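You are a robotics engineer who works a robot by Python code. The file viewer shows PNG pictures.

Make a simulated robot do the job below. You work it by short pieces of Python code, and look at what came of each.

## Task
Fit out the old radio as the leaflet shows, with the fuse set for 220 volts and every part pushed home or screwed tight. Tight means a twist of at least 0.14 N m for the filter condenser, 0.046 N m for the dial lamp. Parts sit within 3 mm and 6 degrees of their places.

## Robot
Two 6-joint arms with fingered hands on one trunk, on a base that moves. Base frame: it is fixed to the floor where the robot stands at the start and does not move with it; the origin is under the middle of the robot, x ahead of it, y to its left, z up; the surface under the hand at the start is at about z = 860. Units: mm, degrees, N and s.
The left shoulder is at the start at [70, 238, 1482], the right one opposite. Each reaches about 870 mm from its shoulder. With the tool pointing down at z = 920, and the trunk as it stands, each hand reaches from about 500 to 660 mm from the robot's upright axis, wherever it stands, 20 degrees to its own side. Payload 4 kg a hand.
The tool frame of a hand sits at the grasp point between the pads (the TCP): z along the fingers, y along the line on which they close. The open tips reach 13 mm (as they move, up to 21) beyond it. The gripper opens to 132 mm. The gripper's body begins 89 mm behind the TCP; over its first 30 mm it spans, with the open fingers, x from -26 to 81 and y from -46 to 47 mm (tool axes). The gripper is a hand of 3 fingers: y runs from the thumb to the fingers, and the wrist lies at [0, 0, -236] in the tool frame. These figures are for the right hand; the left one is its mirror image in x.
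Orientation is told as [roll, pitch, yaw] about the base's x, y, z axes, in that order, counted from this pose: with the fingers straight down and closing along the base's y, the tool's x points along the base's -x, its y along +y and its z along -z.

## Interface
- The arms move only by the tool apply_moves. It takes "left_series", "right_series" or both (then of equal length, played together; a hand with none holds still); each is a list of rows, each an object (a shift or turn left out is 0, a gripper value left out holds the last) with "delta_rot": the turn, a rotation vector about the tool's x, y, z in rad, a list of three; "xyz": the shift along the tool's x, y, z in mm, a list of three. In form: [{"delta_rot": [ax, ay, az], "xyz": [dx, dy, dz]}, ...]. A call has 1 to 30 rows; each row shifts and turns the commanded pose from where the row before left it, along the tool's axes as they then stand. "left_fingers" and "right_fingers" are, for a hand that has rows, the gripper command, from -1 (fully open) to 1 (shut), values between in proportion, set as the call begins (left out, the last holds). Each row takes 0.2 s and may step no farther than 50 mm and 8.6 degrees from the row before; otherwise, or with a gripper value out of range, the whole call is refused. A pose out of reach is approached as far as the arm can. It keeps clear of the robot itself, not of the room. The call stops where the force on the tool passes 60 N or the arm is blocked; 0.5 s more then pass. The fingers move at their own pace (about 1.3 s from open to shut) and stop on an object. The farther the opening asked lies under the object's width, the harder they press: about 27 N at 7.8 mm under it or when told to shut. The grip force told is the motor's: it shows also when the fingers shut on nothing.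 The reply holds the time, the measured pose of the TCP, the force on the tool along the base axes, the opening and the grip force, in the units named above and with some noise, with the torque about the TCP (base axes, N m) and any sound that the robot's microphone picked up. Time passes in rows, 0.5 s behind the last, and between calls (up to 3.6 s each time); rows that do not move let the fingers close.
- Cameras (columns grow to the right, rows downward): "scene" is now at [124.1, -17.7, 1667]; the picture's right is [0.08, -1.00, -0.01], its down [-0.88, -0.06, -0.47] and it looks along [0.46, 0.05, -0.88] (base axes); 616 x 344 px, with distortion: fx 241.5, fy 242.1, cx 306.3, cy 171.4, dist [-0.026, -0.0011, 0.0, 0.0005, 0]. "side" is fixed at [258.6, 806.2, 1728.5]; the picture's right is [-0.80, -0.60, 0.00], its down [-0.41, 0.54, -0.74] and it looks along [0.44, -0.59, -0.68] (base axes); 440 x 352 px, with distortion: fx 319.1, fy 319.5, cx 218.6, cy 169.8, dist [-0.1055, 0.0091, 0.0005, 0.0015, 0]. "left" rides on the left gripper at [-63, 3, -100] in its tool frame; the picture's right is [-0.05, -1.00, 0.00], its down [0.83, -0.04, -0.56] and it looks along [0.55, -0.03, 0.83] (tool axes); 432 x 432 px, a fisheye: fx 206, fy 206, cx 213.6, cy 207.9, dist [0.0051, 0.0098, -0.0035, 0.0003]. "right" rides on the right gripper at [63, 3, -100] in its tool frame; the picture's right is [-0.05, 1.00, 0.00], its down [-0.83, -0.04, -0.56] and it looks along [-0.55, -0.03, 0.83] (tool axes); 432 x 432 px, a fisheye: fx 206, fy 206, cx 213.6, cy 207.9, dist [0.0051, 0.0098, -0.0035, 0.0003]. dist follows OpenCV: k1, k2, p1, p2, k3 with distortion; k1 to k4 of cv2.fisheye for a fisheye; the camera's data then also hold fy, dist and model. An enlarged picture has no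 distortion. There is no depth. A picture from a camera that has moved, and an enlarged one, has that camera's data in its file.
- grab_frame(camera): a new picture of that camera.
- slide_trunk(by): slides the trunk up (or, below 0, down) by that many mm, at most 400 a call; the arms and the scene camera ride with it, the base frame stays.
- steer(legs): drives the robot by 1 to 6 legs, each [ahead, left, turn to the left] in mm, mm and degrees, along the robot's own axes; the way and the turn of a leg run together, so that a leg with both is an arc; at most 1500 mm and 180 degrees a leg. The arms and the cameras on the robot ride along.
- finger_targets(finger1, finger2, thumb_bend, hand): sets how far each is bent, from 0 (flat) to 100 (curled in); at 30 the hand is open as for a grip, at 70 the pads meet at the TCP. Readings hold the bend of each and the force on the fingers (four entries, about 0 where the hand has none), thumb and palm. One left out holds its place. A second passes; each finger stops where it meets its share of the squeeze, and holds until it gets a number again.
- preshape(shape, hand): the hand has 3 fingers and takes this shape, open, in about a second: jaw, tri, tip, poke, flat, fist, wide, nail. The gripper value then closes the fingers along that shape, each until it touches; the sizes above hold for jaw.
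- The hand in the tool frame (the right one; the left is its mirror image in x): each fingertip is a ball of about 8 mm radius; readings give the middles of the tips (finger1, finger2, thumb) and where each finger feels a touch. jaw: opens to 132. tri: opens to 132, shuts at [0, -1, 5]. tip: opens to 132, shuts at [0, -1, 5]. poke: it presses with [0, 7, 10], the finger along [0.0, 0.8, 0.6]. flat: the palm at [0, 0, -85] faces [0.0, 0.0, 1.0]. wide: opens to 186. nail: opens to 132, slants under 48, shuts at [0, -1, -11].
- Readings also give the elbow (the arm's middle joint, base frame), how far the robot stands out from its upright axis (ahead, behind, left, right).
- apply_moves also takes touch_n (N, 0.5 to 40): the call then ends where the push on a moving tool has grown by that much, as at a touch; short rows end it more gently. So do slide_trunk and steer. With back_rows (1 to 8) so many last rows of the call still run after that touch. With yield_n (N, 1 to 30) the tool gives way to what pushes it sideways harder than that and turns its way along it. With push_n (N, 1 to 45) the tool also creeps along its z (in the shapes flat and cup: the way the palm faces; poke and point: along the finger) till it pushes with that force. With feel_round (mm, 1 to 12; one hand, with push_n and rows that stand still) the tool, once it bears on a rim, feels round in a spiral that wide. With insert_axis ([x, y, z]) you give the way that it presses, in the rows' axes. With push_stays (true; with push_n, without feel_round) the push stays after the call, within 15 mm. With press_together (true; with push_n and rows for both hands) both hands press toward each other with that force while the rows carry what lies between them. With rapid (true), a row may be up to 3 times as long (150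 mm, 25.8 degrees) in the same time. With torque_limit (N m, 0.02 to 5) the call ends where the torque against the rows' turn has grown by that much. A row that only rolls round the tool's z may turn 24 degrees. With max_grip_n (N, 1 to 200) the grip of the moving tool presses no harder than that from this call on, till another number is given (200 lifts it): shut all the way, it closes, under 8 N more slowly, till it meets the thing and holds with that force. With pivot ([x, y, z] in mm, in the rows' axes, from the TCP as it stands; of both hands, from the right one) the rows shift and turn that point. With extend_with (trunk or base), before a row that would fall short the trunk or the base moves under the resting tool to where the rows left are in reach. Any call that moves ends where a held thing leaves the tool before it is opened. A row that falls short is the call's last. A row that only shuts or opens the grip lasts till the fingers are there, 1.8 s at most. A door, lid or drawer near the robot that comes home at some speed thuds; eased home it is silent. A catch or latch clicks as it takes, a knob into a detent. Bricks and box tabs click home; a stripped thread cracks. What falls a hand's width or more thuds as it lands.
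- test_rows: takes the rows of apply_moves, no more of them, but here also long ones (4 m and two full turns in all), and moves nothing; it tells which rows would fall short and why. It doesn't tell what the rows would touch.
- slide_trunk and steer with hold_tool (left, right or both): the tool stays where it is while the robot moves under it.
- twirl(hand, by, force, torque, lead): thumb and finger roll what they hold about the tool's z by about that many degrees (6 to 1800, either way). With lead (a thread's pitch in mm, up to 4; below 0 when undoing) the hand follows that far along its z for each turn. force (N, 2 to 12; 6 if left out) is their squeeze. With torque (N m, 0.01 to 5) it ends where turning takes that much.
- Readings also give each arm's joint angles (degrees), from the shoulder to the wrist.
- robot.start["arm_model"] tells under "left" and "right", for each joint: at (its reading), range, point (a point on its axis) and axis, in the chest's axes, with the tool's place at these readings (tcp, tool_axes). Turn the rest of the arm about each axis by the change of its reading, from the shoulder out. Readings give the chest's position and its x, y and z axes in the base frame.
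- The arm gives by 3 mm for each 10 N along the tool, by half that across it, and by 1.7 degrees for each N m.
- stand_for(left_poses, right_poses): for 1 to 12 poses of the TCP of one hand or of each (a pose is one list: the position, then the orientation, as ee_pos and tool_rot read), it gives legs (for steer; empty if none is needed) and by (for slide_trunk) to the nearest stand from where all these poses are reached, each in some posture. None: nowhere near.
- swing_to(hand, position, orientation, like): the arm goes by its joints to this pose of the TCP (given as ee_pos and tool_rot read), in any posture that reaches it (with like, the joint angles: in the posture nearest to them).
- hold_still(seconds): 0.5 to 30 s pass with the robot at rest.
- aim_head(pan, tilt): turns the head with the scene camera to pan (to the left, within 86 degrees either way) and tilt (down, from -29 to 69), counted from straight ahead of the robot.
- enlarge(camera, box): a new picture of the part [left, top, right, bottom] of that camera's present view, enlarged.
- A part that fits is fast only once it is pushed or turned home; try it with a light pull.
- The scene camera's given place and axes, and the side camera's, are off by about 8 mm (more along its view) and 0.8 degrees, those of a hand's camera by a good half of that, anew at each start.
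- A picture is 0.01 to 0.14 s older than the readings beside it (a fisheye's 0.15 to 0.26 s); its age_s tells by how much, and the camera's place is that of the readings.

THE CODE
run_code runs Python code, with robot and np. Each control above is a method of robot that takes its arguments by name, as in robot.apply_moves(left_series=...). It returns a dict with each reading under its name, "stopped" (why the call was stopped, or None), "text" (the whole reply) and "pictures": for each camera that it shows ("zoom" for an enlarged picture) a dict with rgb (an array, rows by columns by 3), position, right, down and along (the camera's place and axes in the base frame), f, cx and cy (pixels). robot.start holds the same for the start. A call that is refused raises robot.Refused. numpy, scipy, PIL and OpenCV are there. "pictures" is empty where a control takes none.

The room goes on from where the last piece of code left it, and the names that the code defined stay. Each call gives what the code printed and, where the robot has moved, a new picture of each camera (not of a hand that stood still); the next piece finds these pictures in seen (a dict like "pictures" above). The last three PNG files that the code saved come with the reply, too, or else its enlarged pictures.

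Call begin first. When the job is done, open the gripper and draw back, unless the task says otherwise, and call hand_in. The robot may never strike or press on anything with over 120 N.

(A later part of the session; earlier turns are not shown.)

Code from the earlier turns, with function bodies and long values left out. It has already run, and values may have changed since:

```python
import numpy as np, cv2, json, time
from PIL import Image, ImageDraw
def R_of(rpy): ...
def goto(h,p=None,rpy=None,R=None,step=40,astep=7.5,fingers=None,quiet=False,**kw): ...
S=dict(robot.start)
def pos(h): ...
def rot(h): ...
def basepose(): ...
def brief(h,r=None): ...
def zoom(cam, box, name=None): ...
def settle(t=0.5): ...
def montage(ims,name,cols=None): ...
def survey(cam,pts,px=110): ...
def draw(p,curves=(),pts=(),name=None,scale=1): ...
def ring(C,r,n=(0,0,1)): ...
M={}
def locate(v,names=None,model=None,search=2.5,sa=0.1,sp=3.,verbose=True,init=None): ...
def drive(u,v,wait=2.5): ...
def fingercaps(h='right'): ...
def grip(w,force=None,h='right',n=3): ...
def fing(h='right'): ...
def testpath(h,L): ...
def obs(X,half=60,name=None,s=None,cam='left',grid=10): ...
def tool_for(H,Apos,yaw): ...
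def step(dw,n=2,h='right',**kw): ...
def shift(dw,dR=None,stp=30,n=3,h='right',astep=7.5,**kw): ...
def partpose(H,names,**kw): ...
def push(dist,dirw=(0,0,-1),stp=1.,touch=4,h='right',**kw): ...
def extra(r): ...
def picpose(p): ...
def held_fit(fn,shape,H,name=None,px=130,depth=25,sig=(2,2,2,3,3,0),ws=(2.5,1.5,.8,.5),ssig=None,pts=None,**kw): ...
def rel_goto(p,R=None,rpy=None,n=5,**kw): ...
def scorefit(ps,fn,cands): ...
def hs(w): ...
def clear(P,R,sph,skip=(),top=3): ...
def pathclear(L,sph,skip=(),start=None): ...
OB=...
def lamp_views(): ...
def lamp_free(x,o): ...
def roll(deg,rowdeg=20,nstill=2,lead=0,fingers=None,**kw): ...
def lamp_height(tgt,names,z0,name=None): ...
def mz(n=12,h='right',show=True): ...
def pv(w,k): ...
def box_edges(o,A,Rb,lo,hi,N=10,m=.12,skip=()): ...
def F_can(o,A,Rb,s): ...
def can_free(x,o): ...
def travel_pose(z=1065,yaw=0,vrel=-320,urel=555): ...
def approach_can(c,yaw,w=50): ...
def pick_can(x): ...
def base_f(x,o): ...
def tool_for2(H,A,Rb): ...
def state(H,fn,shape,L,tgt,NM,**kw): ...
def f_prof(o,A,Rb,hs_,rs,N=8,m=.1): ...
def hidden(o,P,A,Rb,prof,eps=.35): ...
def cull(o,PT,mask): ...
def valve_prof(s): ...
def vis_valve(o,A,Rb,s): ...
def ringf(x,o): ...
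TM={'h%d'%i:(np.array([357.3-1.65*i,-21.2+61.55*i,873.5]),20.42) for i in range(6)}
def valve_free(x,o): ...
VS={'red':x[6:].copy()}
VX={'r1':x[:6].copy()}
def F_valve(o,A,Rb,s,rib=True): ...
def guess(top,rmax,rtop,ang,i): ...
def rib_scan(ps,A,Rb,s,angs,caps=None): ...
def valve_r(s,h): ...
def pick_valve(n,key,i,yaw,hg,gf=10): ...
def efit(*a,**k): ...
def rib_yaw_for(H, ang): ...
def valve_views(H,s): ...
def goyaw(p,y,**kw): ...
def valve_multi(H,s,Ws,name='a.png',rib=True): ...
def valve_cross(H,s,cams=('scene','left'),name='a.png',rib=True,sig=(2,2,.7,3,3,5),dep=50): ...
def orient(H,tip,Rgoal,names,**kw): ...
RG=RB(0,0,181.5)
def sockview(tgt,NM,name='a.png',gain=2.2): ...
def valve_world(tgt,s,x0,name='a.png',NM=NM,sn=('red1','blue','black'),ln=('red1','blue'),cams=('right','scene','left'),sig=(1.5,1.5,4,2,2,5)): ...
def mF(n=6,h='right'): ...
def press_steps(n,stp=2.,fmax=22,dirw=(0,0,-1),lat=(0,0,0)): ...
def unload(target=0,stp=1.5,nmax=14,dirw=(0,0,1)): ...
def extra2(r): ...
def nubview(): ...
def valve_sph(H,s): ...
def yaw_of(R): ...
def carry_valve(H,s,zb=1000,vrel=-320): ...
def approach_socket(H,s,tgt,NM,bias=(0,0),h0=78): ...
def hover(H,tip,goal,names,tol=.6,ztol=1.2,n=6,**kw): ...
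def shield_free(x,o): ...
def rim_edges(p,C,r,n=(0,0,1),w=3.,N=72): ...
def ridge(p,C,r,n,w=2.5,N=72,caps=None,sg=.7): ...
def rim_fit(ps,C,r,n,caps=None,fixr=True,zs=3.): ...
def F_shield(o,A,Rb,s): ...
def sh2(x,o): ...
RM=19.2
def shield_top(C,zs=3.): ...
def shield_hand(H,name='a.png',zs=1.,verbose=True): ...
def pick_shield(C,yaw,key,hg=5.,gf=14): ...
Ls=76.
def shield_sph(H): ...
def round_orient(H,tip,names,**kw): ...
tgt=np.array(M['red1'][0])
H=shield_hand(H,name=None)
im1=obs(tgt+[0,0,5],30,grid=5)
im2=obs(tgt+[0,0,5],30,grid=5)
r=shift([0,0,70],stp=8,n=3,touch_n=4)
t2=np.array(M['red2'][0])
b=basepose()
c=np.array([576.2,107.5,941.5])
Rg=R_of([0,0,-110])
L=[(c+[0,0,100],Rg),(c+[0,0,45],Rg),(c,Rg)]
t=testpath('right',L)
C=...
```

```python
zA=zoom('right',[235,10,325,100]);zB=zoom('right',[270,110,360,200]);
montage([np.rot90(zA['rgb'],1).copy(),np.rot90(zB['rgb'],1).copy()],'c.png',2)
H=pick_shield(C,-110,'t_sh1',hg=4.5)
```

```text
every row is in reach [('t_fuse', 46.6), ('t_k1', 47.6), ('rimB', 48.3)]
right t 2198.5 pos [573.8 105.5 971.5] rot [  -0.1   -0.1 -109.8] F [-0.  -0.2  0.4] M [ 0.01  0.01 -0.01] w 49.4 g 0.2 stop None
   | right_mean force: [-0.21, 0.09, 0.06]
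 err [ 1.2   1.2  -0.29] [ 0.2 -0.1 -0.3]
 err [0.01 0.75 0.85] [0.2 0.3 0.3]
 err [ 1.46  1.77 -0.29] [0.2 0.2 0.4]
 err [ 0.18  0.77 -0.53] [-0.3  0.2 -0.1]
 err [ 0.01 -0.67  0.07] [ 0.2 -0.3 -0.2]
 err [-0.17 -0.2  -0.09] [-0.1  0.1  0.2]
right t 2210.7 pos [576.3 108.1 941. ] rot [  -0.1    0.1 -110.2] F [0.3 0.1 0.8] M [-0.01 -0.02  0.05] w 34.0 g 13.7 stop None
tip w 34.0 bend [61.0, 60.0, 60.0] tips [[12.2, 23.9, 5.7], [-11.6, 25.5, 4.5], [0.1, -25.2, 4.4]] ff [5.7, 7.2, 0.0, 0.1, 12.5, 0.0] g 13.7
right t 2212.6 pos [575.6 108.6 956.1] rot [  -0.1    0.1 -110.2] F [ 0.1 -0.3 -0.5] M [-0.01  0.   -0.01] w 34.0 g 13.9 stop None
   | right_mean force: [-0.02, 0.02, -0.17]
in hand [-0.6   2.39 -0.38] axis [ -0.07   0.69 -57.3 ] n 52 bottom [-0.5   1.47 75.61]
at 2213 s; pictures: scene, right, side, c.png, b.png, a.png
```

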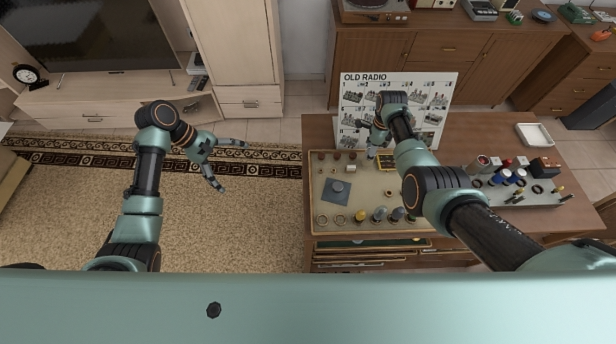

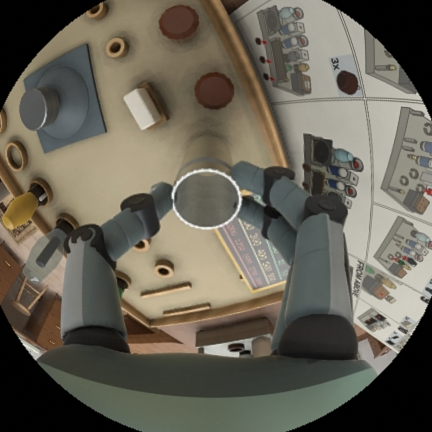

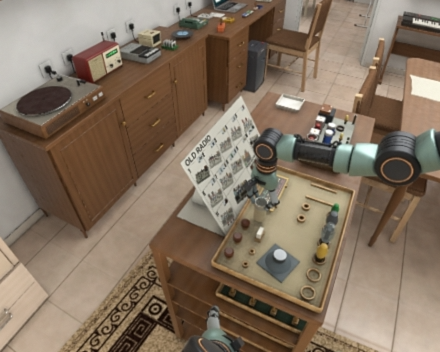

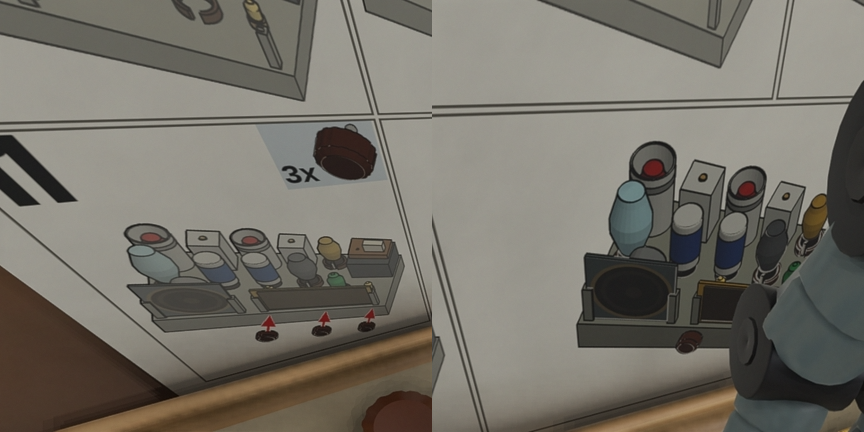

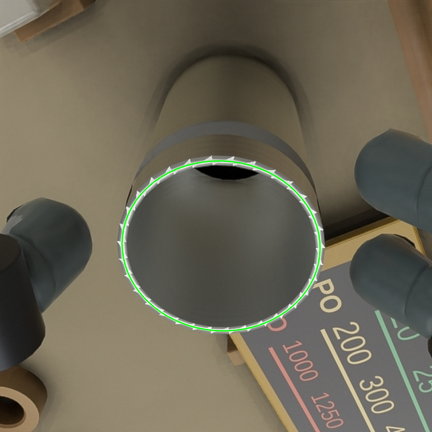

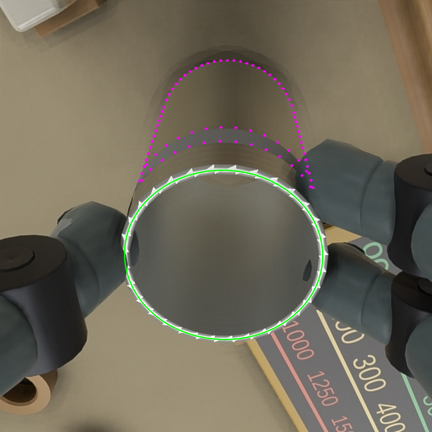

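```python
b=basepose();p=pos('right');L=[(np.r_[p[:2],1060],rot('right')),(np.array([b[0]+555,b[1]-320,1079]),rot('right'))]
print(testpath('right',L))
for q,Q in L: goto('right',q,R=Q,step=25,quiet=True)
brief('right')
drive(-45,-63)
H=shield_hand(H,name='b.png')
tgt=np.array(M['red2'][0]);NM=['blue','nubA']
P,Rg=tool_for(H,tgt+[0,0,76+Ls],-110);P2,_=tool_for(H,tgt+[0,0,-11+Ls],-110)
L=[(P+[0,0,6],Rg),(P2,Rg)];t=testpath('right',L);print(t,pathclear(L,np.vstack([hs(35),shield_sph(H)]),skip=['chassis','s_red2','v_red2','vn_red2']))
if 'every' in t:
    rel_goto(P+[0,0,6],Rg,stp=15)
    round_orient(H,[0,0,-Ls],NM)
    hover(H,[0,0,-Ls],tgt+[0,0,74],NM,tol=1,ztol=2)
    H=shield_hand(H,name='a.png')
    obs(tgt+[0,0,80],60,'c.png')
```

```text
every row is in reach
right t 2215.6 pos [ 514.6   21.4 1080.3] rot [  -0.1    0.2 -110.2] F [ 0.3 -0.5 -0.3] M [ 0.03 -0.    0.02] w 34.1 g 14.1 stop None
base [-46.62 -53.53   0.  ]
in hand [-0.46  2.31 -0.62] axis [  0.05   0.64 -57.3 ] n 53 bottom [-0.53  1.46 75.38]
every row is in reach [('coilB', 6.0), ('condB', 6.7), ('condA', 11.7)]
right t 2223.2 pos [ 524.7 -374.4 1072.9] rot [   0.7    0.2 -110.1] F [ 0.9 -0.1  0.3] M [ 0.01 -0.   -0.02] w 34.1 g 14.0 stop None
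   | right_mean force: [0.08, -0.02, -0.16]
 orient [ 0.05  0.18 -0.  ]
 hover err [ 3.77 -0.62 -7.62] tilt [-0.18  0.05] d [-0.2 -1.3 -1.9]
 hover err [ 0.94 -1.65 -1.04] tilt [-0.12  0.09] d [-0.7 -1.2 -2. ]
 hover err [-0.31 -0.79 -0.56] tilt [-0.28  0.02] d [-0.7 -0.3 -0.5]
in hand [-0.55  2.41 -0.42] axis [ -0.14   0.76 -57.29] n 47 bottom [-0.37  1.41 75.58]
at 2226 s; pictures: scene, right, left, side, b.png, a.png, c.png
```

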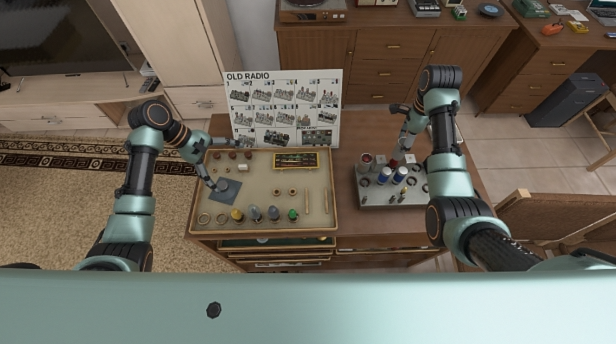

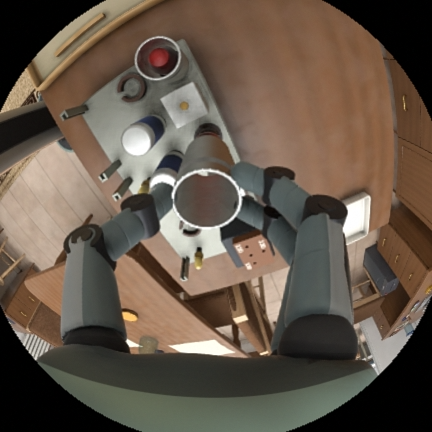

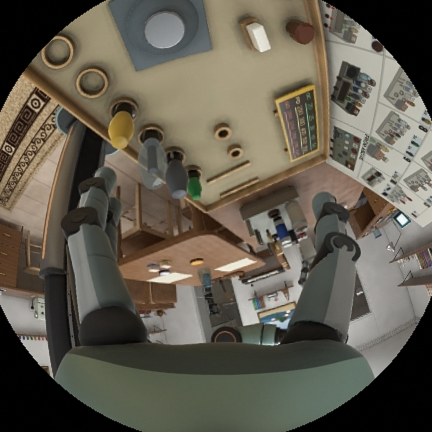

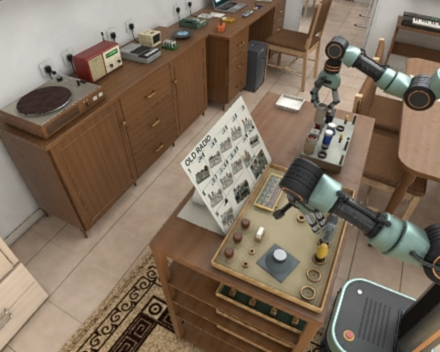

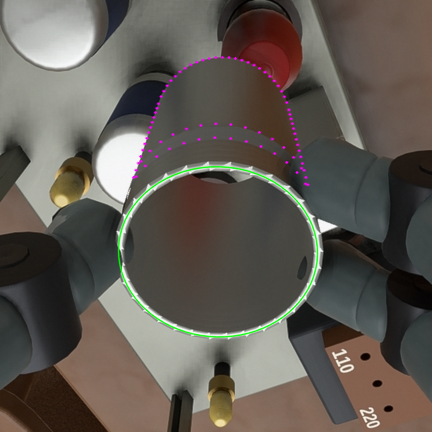

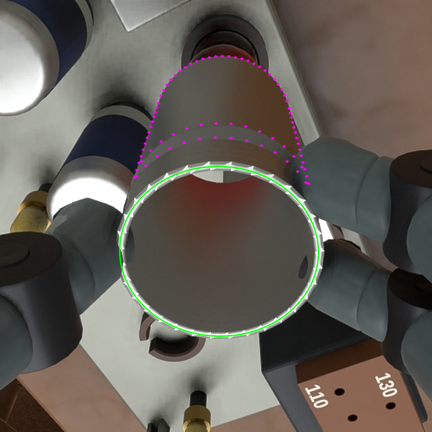

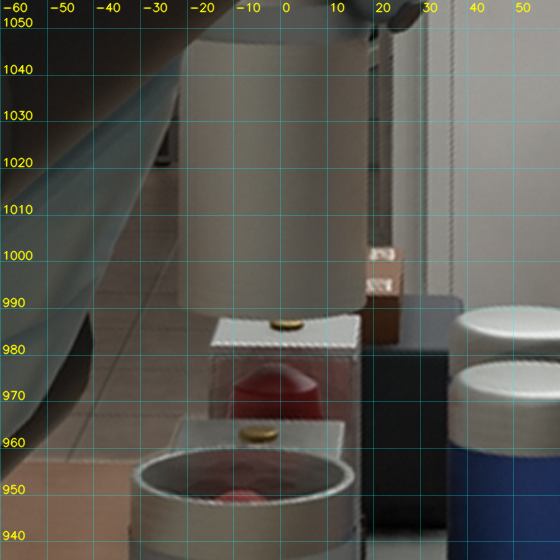

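```python
r=shift([0,0,-22],stp=4,n=4,touch_n=3);brief('right');extra(r)
hover(H,[0,0,-Ls],tgt+[0,0,52],NM,tol=.9,ztol=2)
r=shift([0,0,-35],stp=4,n=4,touch_n=3);brief('right');extra(r)
if not r['stopped']:
    H=shield_hand(H,name=None)
    hover(H,[0,0,-Ls],tgt+[0,0,16],NM,tol=.7,ztol=2)
    r=shift([0,0,-11],stp=3,n=4,touch_n=3);brief('right');extra(r)
    H=shield_hand(H,name='b.png')
    hover(H,[0,0,-Ls],tgt+[0,0,3],NM,tol=.35,ztol=1,n=8)
v=sockview(tgt,NM,'a.png')
```

```text
right t 2228.5 pos [ 527.3 -374.6 1045.3] rot [   0.7    0.2 -110.1] F [ 0.1  0.1 -0.5] M [-0.01 -0.03  0.  ] w 34.1 g 13.8 stop None
   | right_mean force: [-0.29, -0.01, 0.15]
 hover err [ 0.28 -0.7  -1.05] tilt [-0.12 -0.12] d [-0.7 -0.9 -0.2]
right t 2231.3 pos [ 529.1 -375.  1008.7] rot [   0.7    0.2 -110.1] F [ 0.1 -0.7 -0.8] M [ 0.01 -0.02 -0.01] w 34.1 g 14.3 stop None
   | right_mean force: [0.3, 0.04, -0.4]
in hand [-0.51  2.56 -0.41] axis [ -0.11   0.9  -57.29] n 40 bottom [-0.36  1.37 75.58]
 hover err [-0.71 -1.3  -1.47] tilt [-0.04 -0.17] d [-1.  -0.   1.2]
 hover err [-0.56  0.06 -0.68] tilt [-0.05 -0.17] d [-1.  -1.4  0.3]
right t 2234.6 pos [ 530.8 -376.2  996.6] rot [   0.7    0.2 -110.1] F [ 0.2 -0.1  0.4] M [-0.01  0.    0.03] w 34.1 g 13.6 stop None
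   | right_mean force: [-0.02, -0.19, -0.33]
in hand [-0.58  2.51 -0.34] axis [ -0.16   0.85 -57.29] n 44 bottom [-0.37  1.38 75.65]
 hover err [-0.7  -0.07 -2.86] tilt [-0.03 -0.18] d [-0.7 -0.8 -0.5]
 hover err [ 0.1  -0.09  0.26] tilt [-0.05 -0.28] d [-0.8 -0.6 -1.2]
locate d [-0.84 -0.56 -1.24] rot [ 0.02  0.01 -0.  ] {'blue': 0.83, 'nubA': 1.0}
at 2236 s; pictures: scene, right, side, b.png, a.png
```

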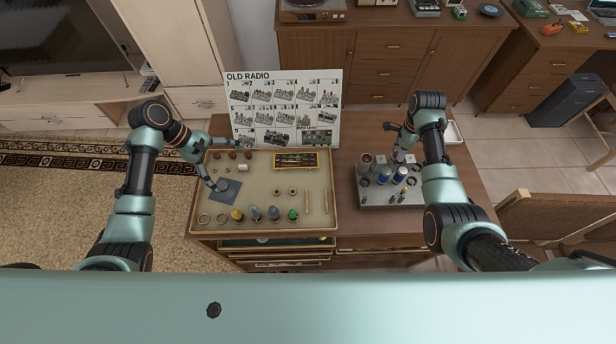

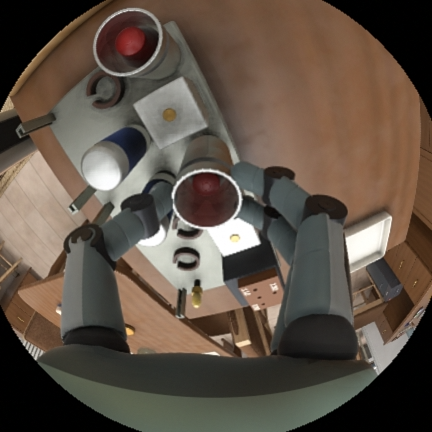

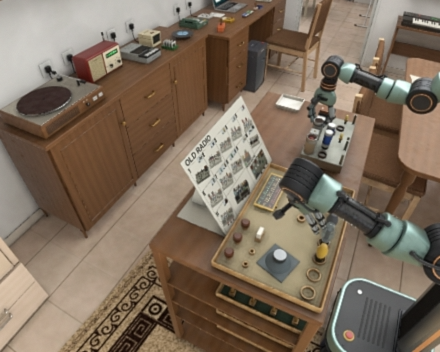

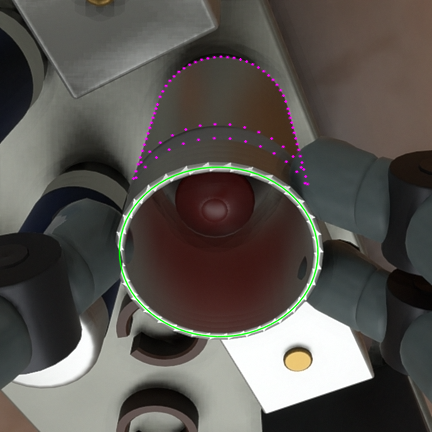

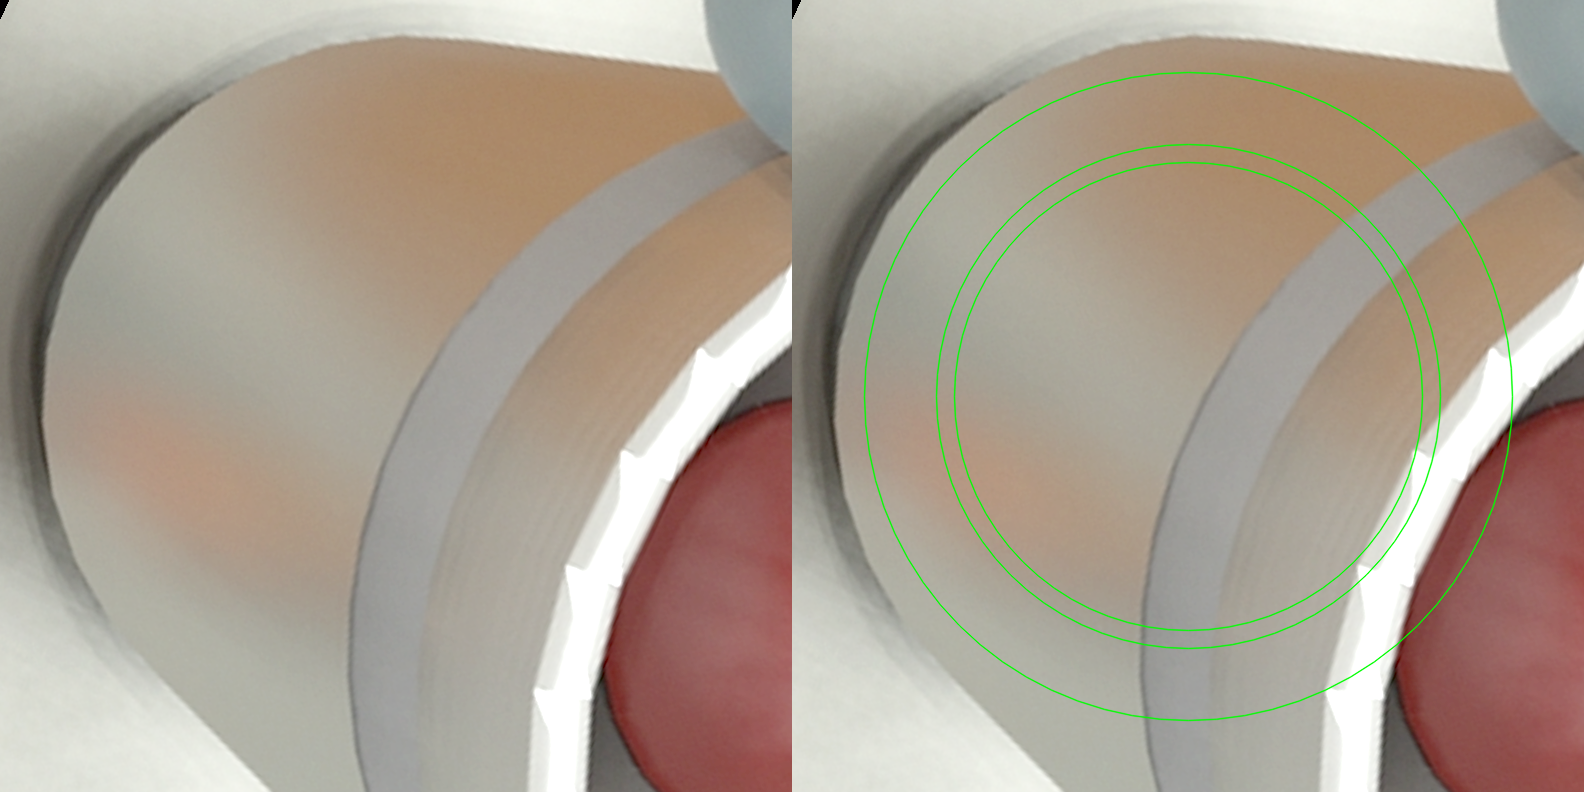

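```python
z0=pos('right')[2]
r=push(15,stp=.5,touch=4)
print('down',z0-pos('right')[2]);fing();print(S.get('right_touch'))
H=shield_hand(H,name='b.png')
A,Rb,v=partpose(H,['blue','nubA']);print(A+Rb@[0,0,-Ls]-tgt,Rb[:2,2]*57.3)
```

```text
right t 2242.3 pos [ 529.  -375.8  979.8] rot [   0.7    0.2 -110.1] F [0.5 0.5 0.7] M [ 0.02 -0.01  0.02] w 34.1 g 14.1 stop None
down 14.600000000000023
tip w 34.1 bend [61.0, 60.0, 60.0] tips [[11.5, 23.0, 5.2], [-11.6, 25.5, 4.5], [0.1, -25.2, 4.4]] ff [6.1, 7.1, 0.0, 0.0, 12.3, 0.0] g 14.1
[[8.3, 19.1, 4.7], [-8.7, 20.2, 5.1], [-1.4, -18.6, 4.0]]
in hand [-0.55  2.52 -0.38] axis [ -0.13   0.84 -57.29] n 53 bottom [-0.38  1.4  75.62]
locate d [-1.24 -0.82 -0.96] rot [-0.01  0.04  0.05] {'blue': 0.83, 'nubA': 0.85}
[ -0.05   0.2  -10.77] [-0.07 -0.26]
at 2242 s; pictures: scene, right, side, b.png
```

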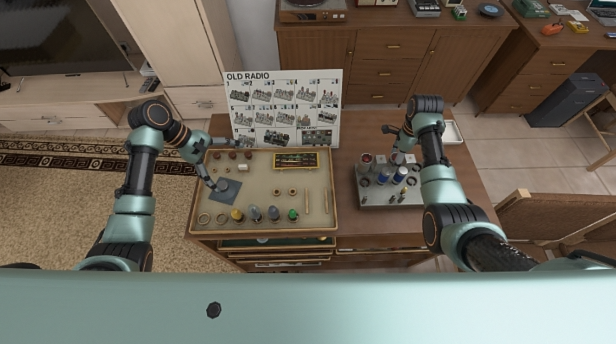

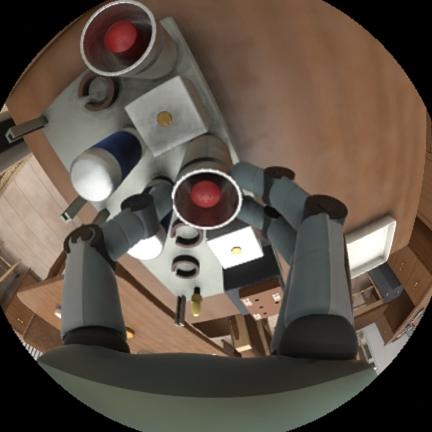

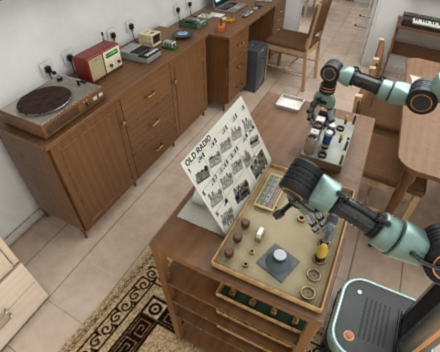

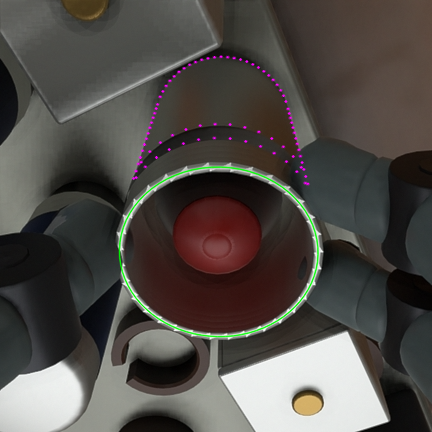

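```python
press_steps(6,1.5,8.)
unload(1.5)
A,Rb,v=partpose(H,['blue','nubA']);P,R=picpose(v[0]);print(clear(P,R,hs(45),skip=['vn_red2','v_red2']))
grip(45,n=6);brief('right');fing()
r=shift([0,0,80],stp=8,n=3,touch_n=4);brief('right');extra(r)
OB['sh_red2']=('cyl',tgt[0],tgt[1],20.5,905,981);del OB['v_red2'];del OB['vn_red2']
v=survey('right',[M['blue'][0],M['nubA'][0],tgt+[0,0,65],M['red1'][0]+[0,0,65]],110);locate(v,NM)
for k,n in ((3,'red2'),(4,'red1')): print(n,rim_fit([v[k]],M[n][0]+[0,0,65],RM,np.array([0,0,1.]))[0]-M[n][0])
obs(tgt+[0,0,60],50,'a.png',grid=10,cam='scene')
for key in ('blue','amber','black','green'):
    t=M[key][0];s=VS[key];zt=905.7+s[11]
    print(key,zt)
    out=[]
    for y in range(-255,81,15):
        R=R_of([0,0,y]);P=np.r_[t[:2],zt-5.5]-R[:,1]*2.5;w=2*valve_r(s,10)-4
        out.append((y,clear(P,R,hs(w),top=1)[0][1],clear(P,R,hs(w+12),top=1)[0][1]))
    print(out)
```

```text
0 [ 530.8 -377.5  979.5] [-0.4  0.3  2. ] w 34.1 [6.3, 7.2, 0.0, 0.0, 13.0]
1 [ 530.7 -377.4  979.3] [0.1 0.5 3.8] w 34.0 [6.7, 7.5, 0.0, 0.1, 13.2]
2 [ 529.4 -376.9  979.3] [-1.2  0.2  7.9] w 33.9 [6.6, 7.6, 0.0, 0.1, 14.5]
3 [ 529.3 -377.   979.1] [-0.9  0.3  9.6] w 34.3 [7.1, 7.8, 0.0, 0.0, 14.8]
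 unload [ 529.4 -376.9  979.5] [-1.   0.3  4.8]
 unload [ 529.5 -377.1  979.7] [-1.   0.5  2.8]
 unload [ 529.5 -377.1  979.7] [-1.   0.6  2.5]
 unload [ 528.6 -377.4  979.1] [-0.2 -0.1  0.3]
locate d [-0.5  -1.01 -0.1 ] rot [0.   0.01 0.01] {'blue': 0.9, 'nubA': 0.79}
[('condB', 4.9), ('coilB', 5.6), ('condA', 8.3)]
right t 2254.8 pos [ 528.8 -377.1  979.1] rot [   0.8    0.2 -110.1] F [ 0.8 -0.3  0.2] M [ 0.01 -0.02  0.  ] w 44.7 g 0.1 stop None
tip w 44.7 bend [57.0, 57.0, 56.0] tips [[12.2, 29.2, 5.3], [-11.8, 29.8, 5.3], [-0.1, -30.7, 4.6]] ff [0.0, 0.1, 0.0, 0.0, 0.0, 0.0] g 0.1
right t 2258.8 pos [ 529.  -377.6 1061.8] rot [   0.8    0.2 -110.1] F [-0.3  0.5  0.3] M [ 0.05 -0.01  0.  ] w 44.7 g 0.1 stop None
   | right_mean force: [0.05, -0.05, 0.08]
locate d [-0.6   0.36 -0.63] rot [-0.02  0.03  0.05] {'blue': 0.92, 'nubA': 1.0}
red2 [-0.03 -0.16 66.48]
red1 [-0.29 -0.44 65.66]
blue 1003.9000000000001
[(-255, 9.0, 5.0), (-240, 12.7, 9.5), (-225, 14.7, 12.3), (-210, 12.9, 9.5), (-195, 13.1, 9.2), (-180, 15.2, 11.3), (-165, 13.8, 9.9), (-150, 12.7, 9.0), (-135, 11.0, 8.8), (-120, 10.5, 6.2), (-105, 11.4, 6.5), (-90, 13.8, 9.8), (-75, 11.7, 6.9), (-60, 10.6, 6.0), (-45, 10.8, 8.1), (-30, 12.7, 11.6), (-15, 14.3, 10.0), (0, 12.6, 6.8), (15, 13.2, 8.0), (30, 16.0, 12.2), (45, 17.9, 16.4), (60, 13.6, 10.8), (75, 9.6, 5.7)]
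amber 980.4000000000001
[(-255, 10.3, 9.0), (-240, 7.4, 4.9), (-225, 5.1, 2.2), (-210, 1.4, -3.2), (-195, -0.9, -5.4), (-180, -1.8, -6.5), (-165, -1.2, -5.8), (-150, 0.8, -3.8), (-135, 4.2, 0.8), (-120, 7.0, 4.3), (-105, 9.6, 8.1), (-90, 10.1, 10.9), (-75, 4.7, 4.9), (-60, 0.1, -1.8), (-45, -2.6, -5.4), (-30, -3.7, -7.2), (-15, -3.3, -7.1), (0, -2.0, -5.5), (15, -3.1, -6.9), (30, -3.7, -7.3), (45, -2.9, -5.9), (60, -0.6, -3.1), (75, 3.5, 3.4)]
black 992.4000000000001
[(-255, 10.9, 5.8), (-240, 12.8, 8.0), (-225, 15.9, 11.8), (-210, 11.5, 8.2), (-195, 7.7, 3.0), (-180, 6.4, 1.2), (-165, 7.9, 3.2), (-150, 11.8, 8.6), (-135, 11.5, 9.3), (-120, 10.0, 6.4), (-105, 10.3, 6.5), (-90, 11.6, 7.7), (-75, 10.9, 7.0), (-60, 10.0, 6.3), (-45, 6.9, 4.8), (-30, 4.0, 0.6), (-15, 4.4, 0.4), (0, 7.0, 3.3), (15, 4.2, 0.3), (30, 4.1, 0.8), (45, 7.2, 5.2), (60, 12.2, 11.8), (75, 11.6, 7.3)]
green 967.9000000000001
[(-255, 21.9, 18.6), (-240, 20.0, 17.8), (-225, 17.7, 14.4), (-210, 17.4, 13.6), (-195, 19.8, 15.9), (-180, 18.4, 14.4), (-165, 17.2, 13.6), (-150, 16.8, 14.4), (-135, 13.8, 10.7), (-120, 13.9, 9.6), (-105, 17.6, 13.2), (-90, 14.4, 10.0), (-75, 13.5, 10.1), (-60, 16.2, 14.2), (-45, 20.4, 19.8), (-30, 21.9, 17.3), (-15, 20.3, 15.2), (0, 20.8, 15.9), (15, 23.2, 19.2), (30, 27.0, 24.3), (45, 22.5, 18.8), (60, 19.1, 14.6), (75, 17.4, 12.3)]
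at 2259 s; pictures: scene, right, side, a.png
```

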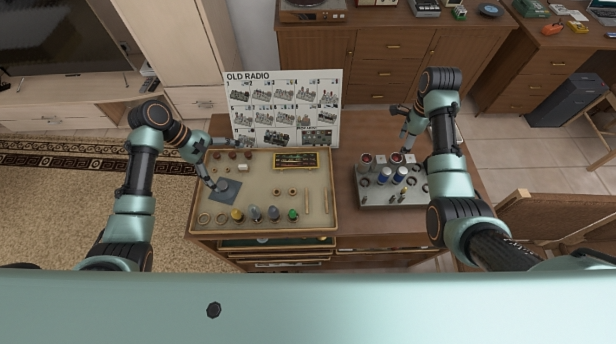

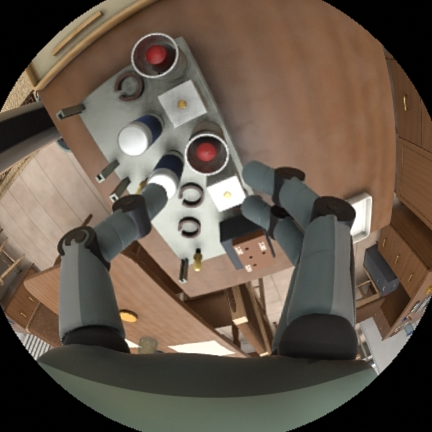

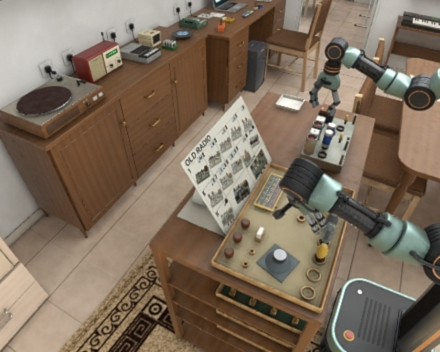

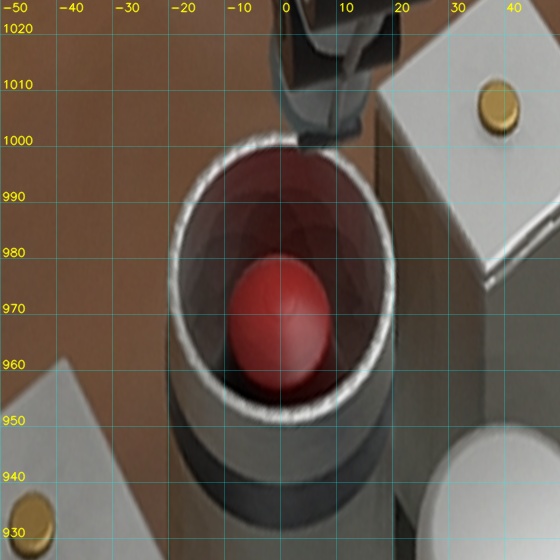

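```python
b=basepose();goyaw([b[0]+555,b[1]-320,1070],53);brief('right')
drive(-150,455)
s=VS['amber'];X=VX['amber'].copy()
goto('right',X[:3]+[25,-20,85],[0,0,53],quiet=True);settle(1.)
v=survey('right',[TM[n][0] for n in ('h3','h4','h5')]+[X[:3]+[0,0,-40]],100);locate(v,['h3','h4','h5'],model=TM,search=5)
print(rib_scan([v[-1]],X[:3],np.eye(3),s,np.arange(-90,30,.5),fingercaps()))
x=efit([v[-1]],valve_free,list(X)+list(s),[1,1,1,0,0,8]+[0]*15,ws=(2,1.2,.7,.5),name='a.png',caps=fingercaps())
```

```text
right t 2263.9 pos [ 508.  -372.  1069.4] rot [-0.2  0.2 53.1] F [-1.3  0.2  0.1] M [ 0.04 -0.03  0.  ] w 44.7 g 0.1 stop None
base [-150.02  449.97   -0.4 ]
locate d [-3.27  4.61  1.16] rot [ 0.03  0.02 -0.  ] {'h3': 0.44, 'h4': 0.23, 'h5': 0.19}
(np.float64(-38.5), np.float64(32.44794109377182))
efit [351.78 164.5  941.88   0.     0.   -29.35]
at 2272 s; pictures: scene, right, left, side, a.png
```

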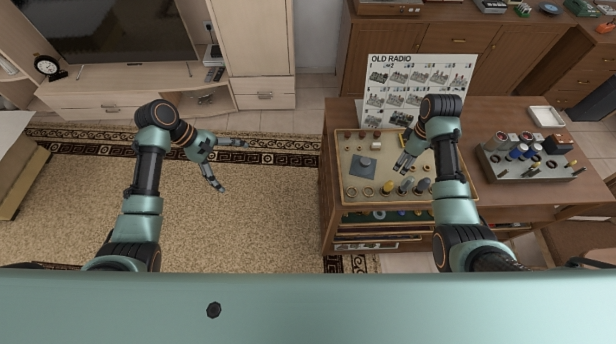

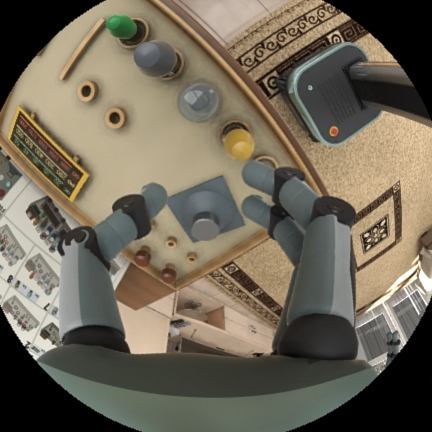

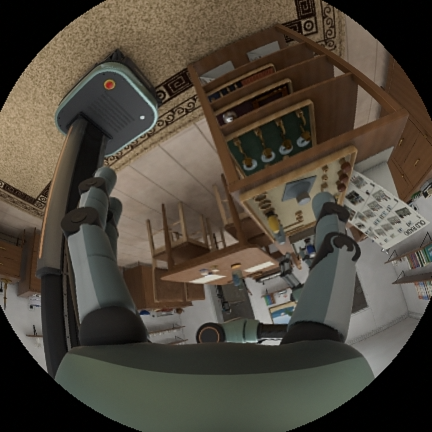

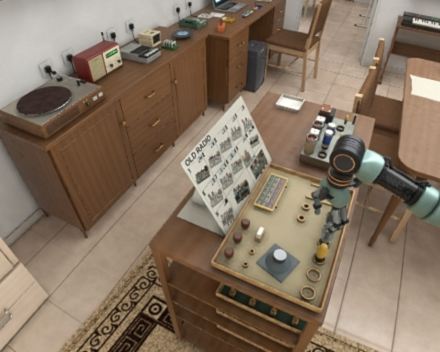

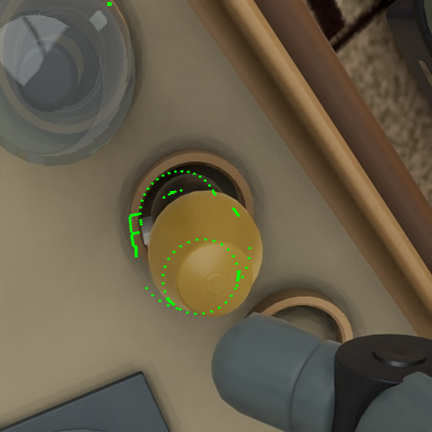

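```python
v=survey('right',[X[:3]+[0,0,-40]],100)
c=scorefit([v[1]],lambda c,o:F_valve(o,X[:3]+[c[0],c[1],0],np.eye(3),s,rib=False),[np.array([i,j]) for i in np.arange(-6,6.1,1) for j in np.arange(-6,6.1,1)]);print(c)
X1=X.copy();X1[:2]+=c
ang,sc=rib_scan([v[1]],X1[:3],np.eye(3),s,np.arange(-90,30,.5),fingercaps());print(ang,sc);X1[5]=ang
x=efit([v[1]],valve_free,list(X1)+list(s),[2,2,1,0,0,8]+[0]*15,ws=(2,1.2,.7,.5),name='c.png',caps=fingercaps())
VX['amber']=x[:6].copy();yaw=-95+x[5]-181.5+360;print(yaw)
if 30<yaw<75: H=pick_valve('amber','amber',3,yaw,10.)
```

```text
[ 0. -1.]
-32.5 80.246186487893
efit [352.64 162.46 941.58   0.     0.   -32.46]
51.04415366883677
every row is in reach [('t_v2', 17.1), ('t_vn2', 19.7), ('rimF', 43.4)] yo 2.2334862699239872 w 34.103570977702
right t 2276.0 pos [354.9 162.1 963.5] rot [-0.1 -0.3 51. ] F [-0.5 -0.7  0. ] M [-0.01 -0.02  0.01] w 32.8 g 0.0 stop None
   | right_mean force: [0.15, 0.1, -0.25]
efit [352.98 163.83 941.97   0.     0.   -32.46]
 pick err [-0.99 -0.51  0.01] [-0.3  0.3  0. ]
efit [351.86 163.09 941.98   0.     0.   -32.46]
 pick err [-0.68 -0.56  0.11] [ 0.2 -0.3 -0. ]
efit [352.87 164.11 941.05   0.     0.   -32.46]
 pick err [-0.25  0.26 -0.4 ] [ 0.2 -0.2  0. ]
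right t 2283.4 pos [352.7 161.6 935.5] rot [ 0.   0.4 51. ] F [-0.1 -0.8 -0.8] M [-0.01  0.01 -0.02] w 17.8 g 10.1 stop None
tip w 17.8 bend [65.0, 65.0, 65.0] tips [[12.3, 16.6, 5.7], [-12.2, 16.5, 4.8], [0.0, -17.2, 3.7]] ff [3.7, 4.5, 0.0, 0.0, 8.2, 0.1] g 10.1
right t 2285.3 pos [352.1 160.9 949.7] rot [ 0.   0.4 51. ] F [-0.   0.6 -0.4] M [0.03 0.03 0.02] w 17.8 g 10.1 stop None
   | right_mean force: [-0.12, 0.39, -0.26]
efit [ 0.26  0.45  0.07  0.3  -1.1   0.  ]
in hand [ 0.24  3.04 -4.83] axis [  0.73   1.05 -57.29]
at 2285 s; pictures: scene, right, side, c.png, b.png, a.png
```

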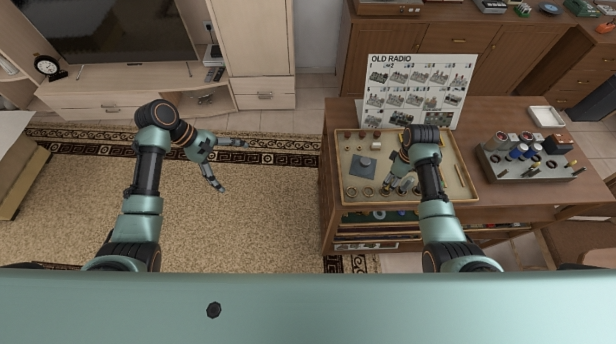

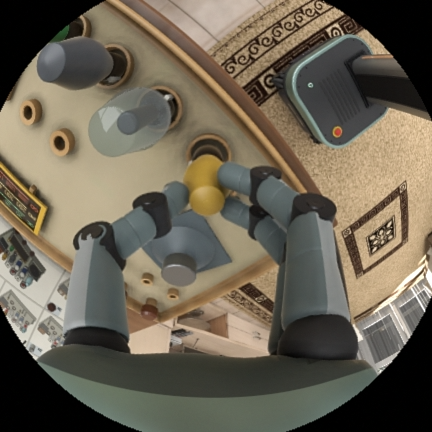

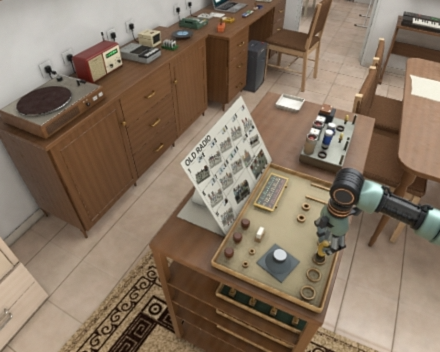

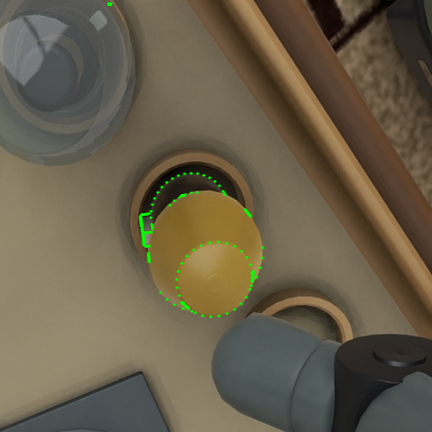

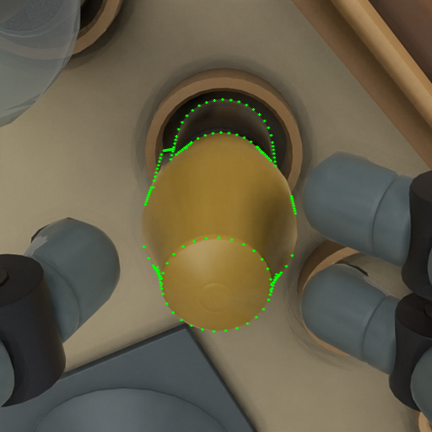

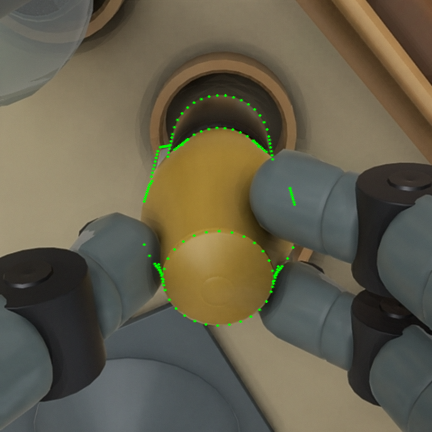

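```python
Lh=s[11]
carry_valve(H,s,zb=1003)
drive(-45,-110)
tgt=np.array(M['amber'][0]);NM=['black','nubB','green']
H=held_fit(vis_valve,s,H,sig=(2,2,.5,3,3,0),px=125)
P,Rg=tool_for2(H,tgt+[0,0,80+Lh],RG);P2,_=tool_for2(H,tgt+[0,0,-11+Lh],RG)
sph=np.vstack([hs(20),valve_sph(H,s)]);L=[(P,Rg),(P2,Rg)]
t=testpath('right',L);print(t,pathclear(L,sph,skip=['s_amber','chassis']))
if 'every' in t:
    rel_goto(P,Rg,stp=15)
    H=valve_cross(H,s,cams=('scene',),name='b.png')
    A,Rb,v=partpose(H,NM+['amber','f110'])
```

```text
every row is in reach [('t_vn2', 19.6), ('t_v2', 20.3), ('rimF', 26.6)] [  1.05   0.73 -95.02]
right t 2293.6 pos [ 405.4  130.9 1072. ] rot [  0.5   0.4 -95.2] F [ 0.4 -0.1 -0.7] M [ 0.01 -0.   -0.02] w 17.8 g 10.2 stop None
tip w 17.8 bend [66.0, 65.0, 65.0] tips [[12.3, 16.6, 5.7], [-12.2, 16.5, 4.8], [0.0, -17.2, 3.7]] ff [3.8, 4.2, 0.1, 0.1, 8.1, 0.0] g 10.2
base [-48.38 -99.56   0.1 ]
efit [ 0.01 -0.25  0.05  0.04  0.1   0.  ]
in hand [ 0.25  2.79 -4.78] axis [  0.76   0.94 -57.29]
every row is in reach [('fusepanel', 11.7), ('coilB', 11.8), ('trafo', 12.7)]
right t 2301.9 pos [ 527.1 -473.1 1066.3] rot [  1.    0.8 -94.9] F [0.5 0.4 0.3] M [-0.   -0.01  0.04] w 17.9 g 10.1 stop None
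   | right_mean force: [-0.13, 0.15, -0.56]
rib scan 0.5 83
efit [-0.09 -0.07  0.1  -0.08  0.05  0.68]
in hand [ 0.17  2.72 -4.68] axis [  0.67   0.9  -57.29] bottom [-0.7   1.54 70.  ]
locate d [-1.05 -2.06 -1.38] rot [-0.03 -0.    0.04] {'black': 0.88, 'nubB': 1.0, 'green': 0.88, 'amber': 0.69}
at 2302 s; pictures: scene, right, left, side, b.png
```

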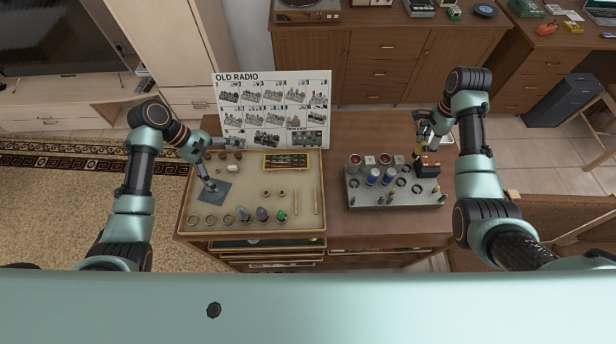

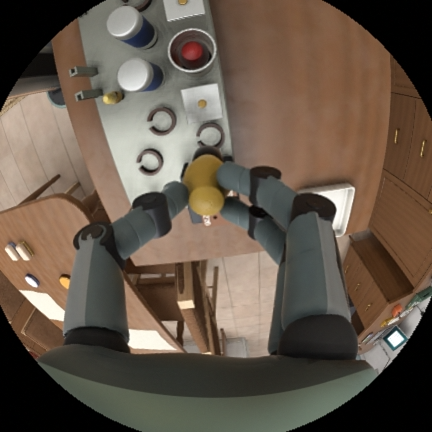

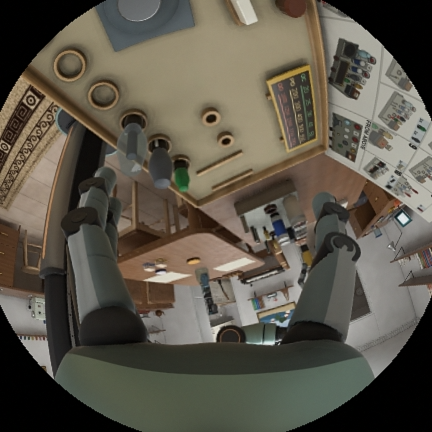

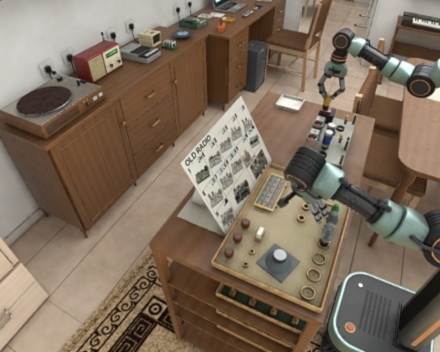

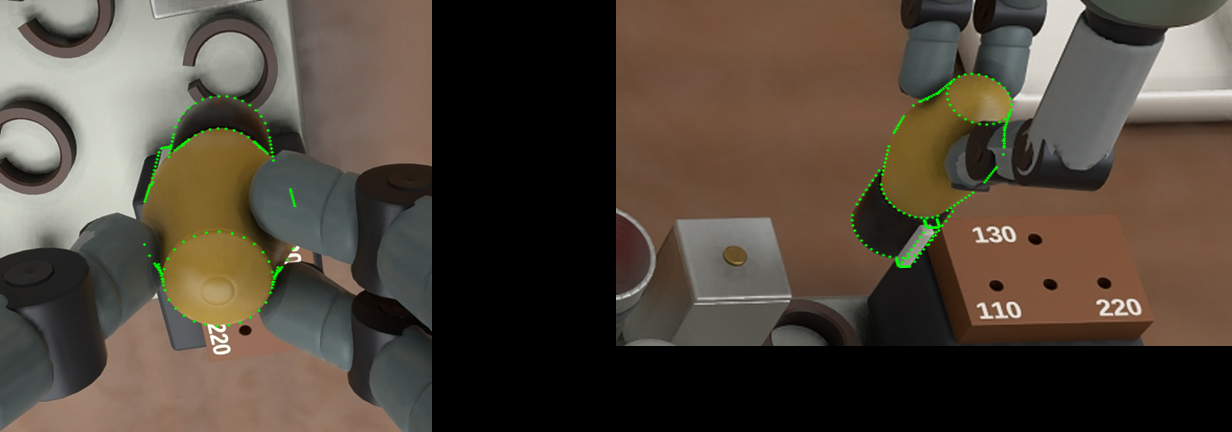

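```python
NM=['black','nubB','green']
H=approach_socket(H,s,tgt,NM,bias=(0,0))
obs(tgt+[0,0,15],30,'c.png',grid=5,cam='scene')
```

```text
orient [-0.03  0.23 -0.91]
 hover err [ 2.1  -2.64 -1.94] tilt [-0.19  0.29] d [-1.4  0.5 -0.9]
 hover err [ 0.84 -0.07 -0.44] tilt [-0.09  0.21] d [-0.9 -0.6 -0.8]
efit [-0.01  0.03  0.08 -0.01  0.03  0.  ]
in hand [ 0.16  2.75 -4.6 ] axis [  0.65   0.87 -57.29]
 orient [0.21 0.05 0.16]
 hover err [  0.63  -0.6  -10.78] tilt [-0.05  0.21] d [-1.5  0.6 -0.1]
 hover err [-1.14  0.41 -1.52] tilt [-0.08  0.23] d [-0.9  0.3 -0.2]
 hover err [-0.73  0.18 -0.25] tilt [-0.07  0.18] d [-0.4 -0.3  1.3]
 hover err [-0.28 -0.19  0.1 ] tilt [-0.07  0.18] d [-0.5 -0.3  1.2]
locate d [-0.45 -0.25  1.19] rot [-0.02 -0.    0.06] {'black': 0.88, 'nubB': 0.54, 'green': 0.67}
at 2313 s; pictures: scene, right, side, b.png, a.png, c.png
```

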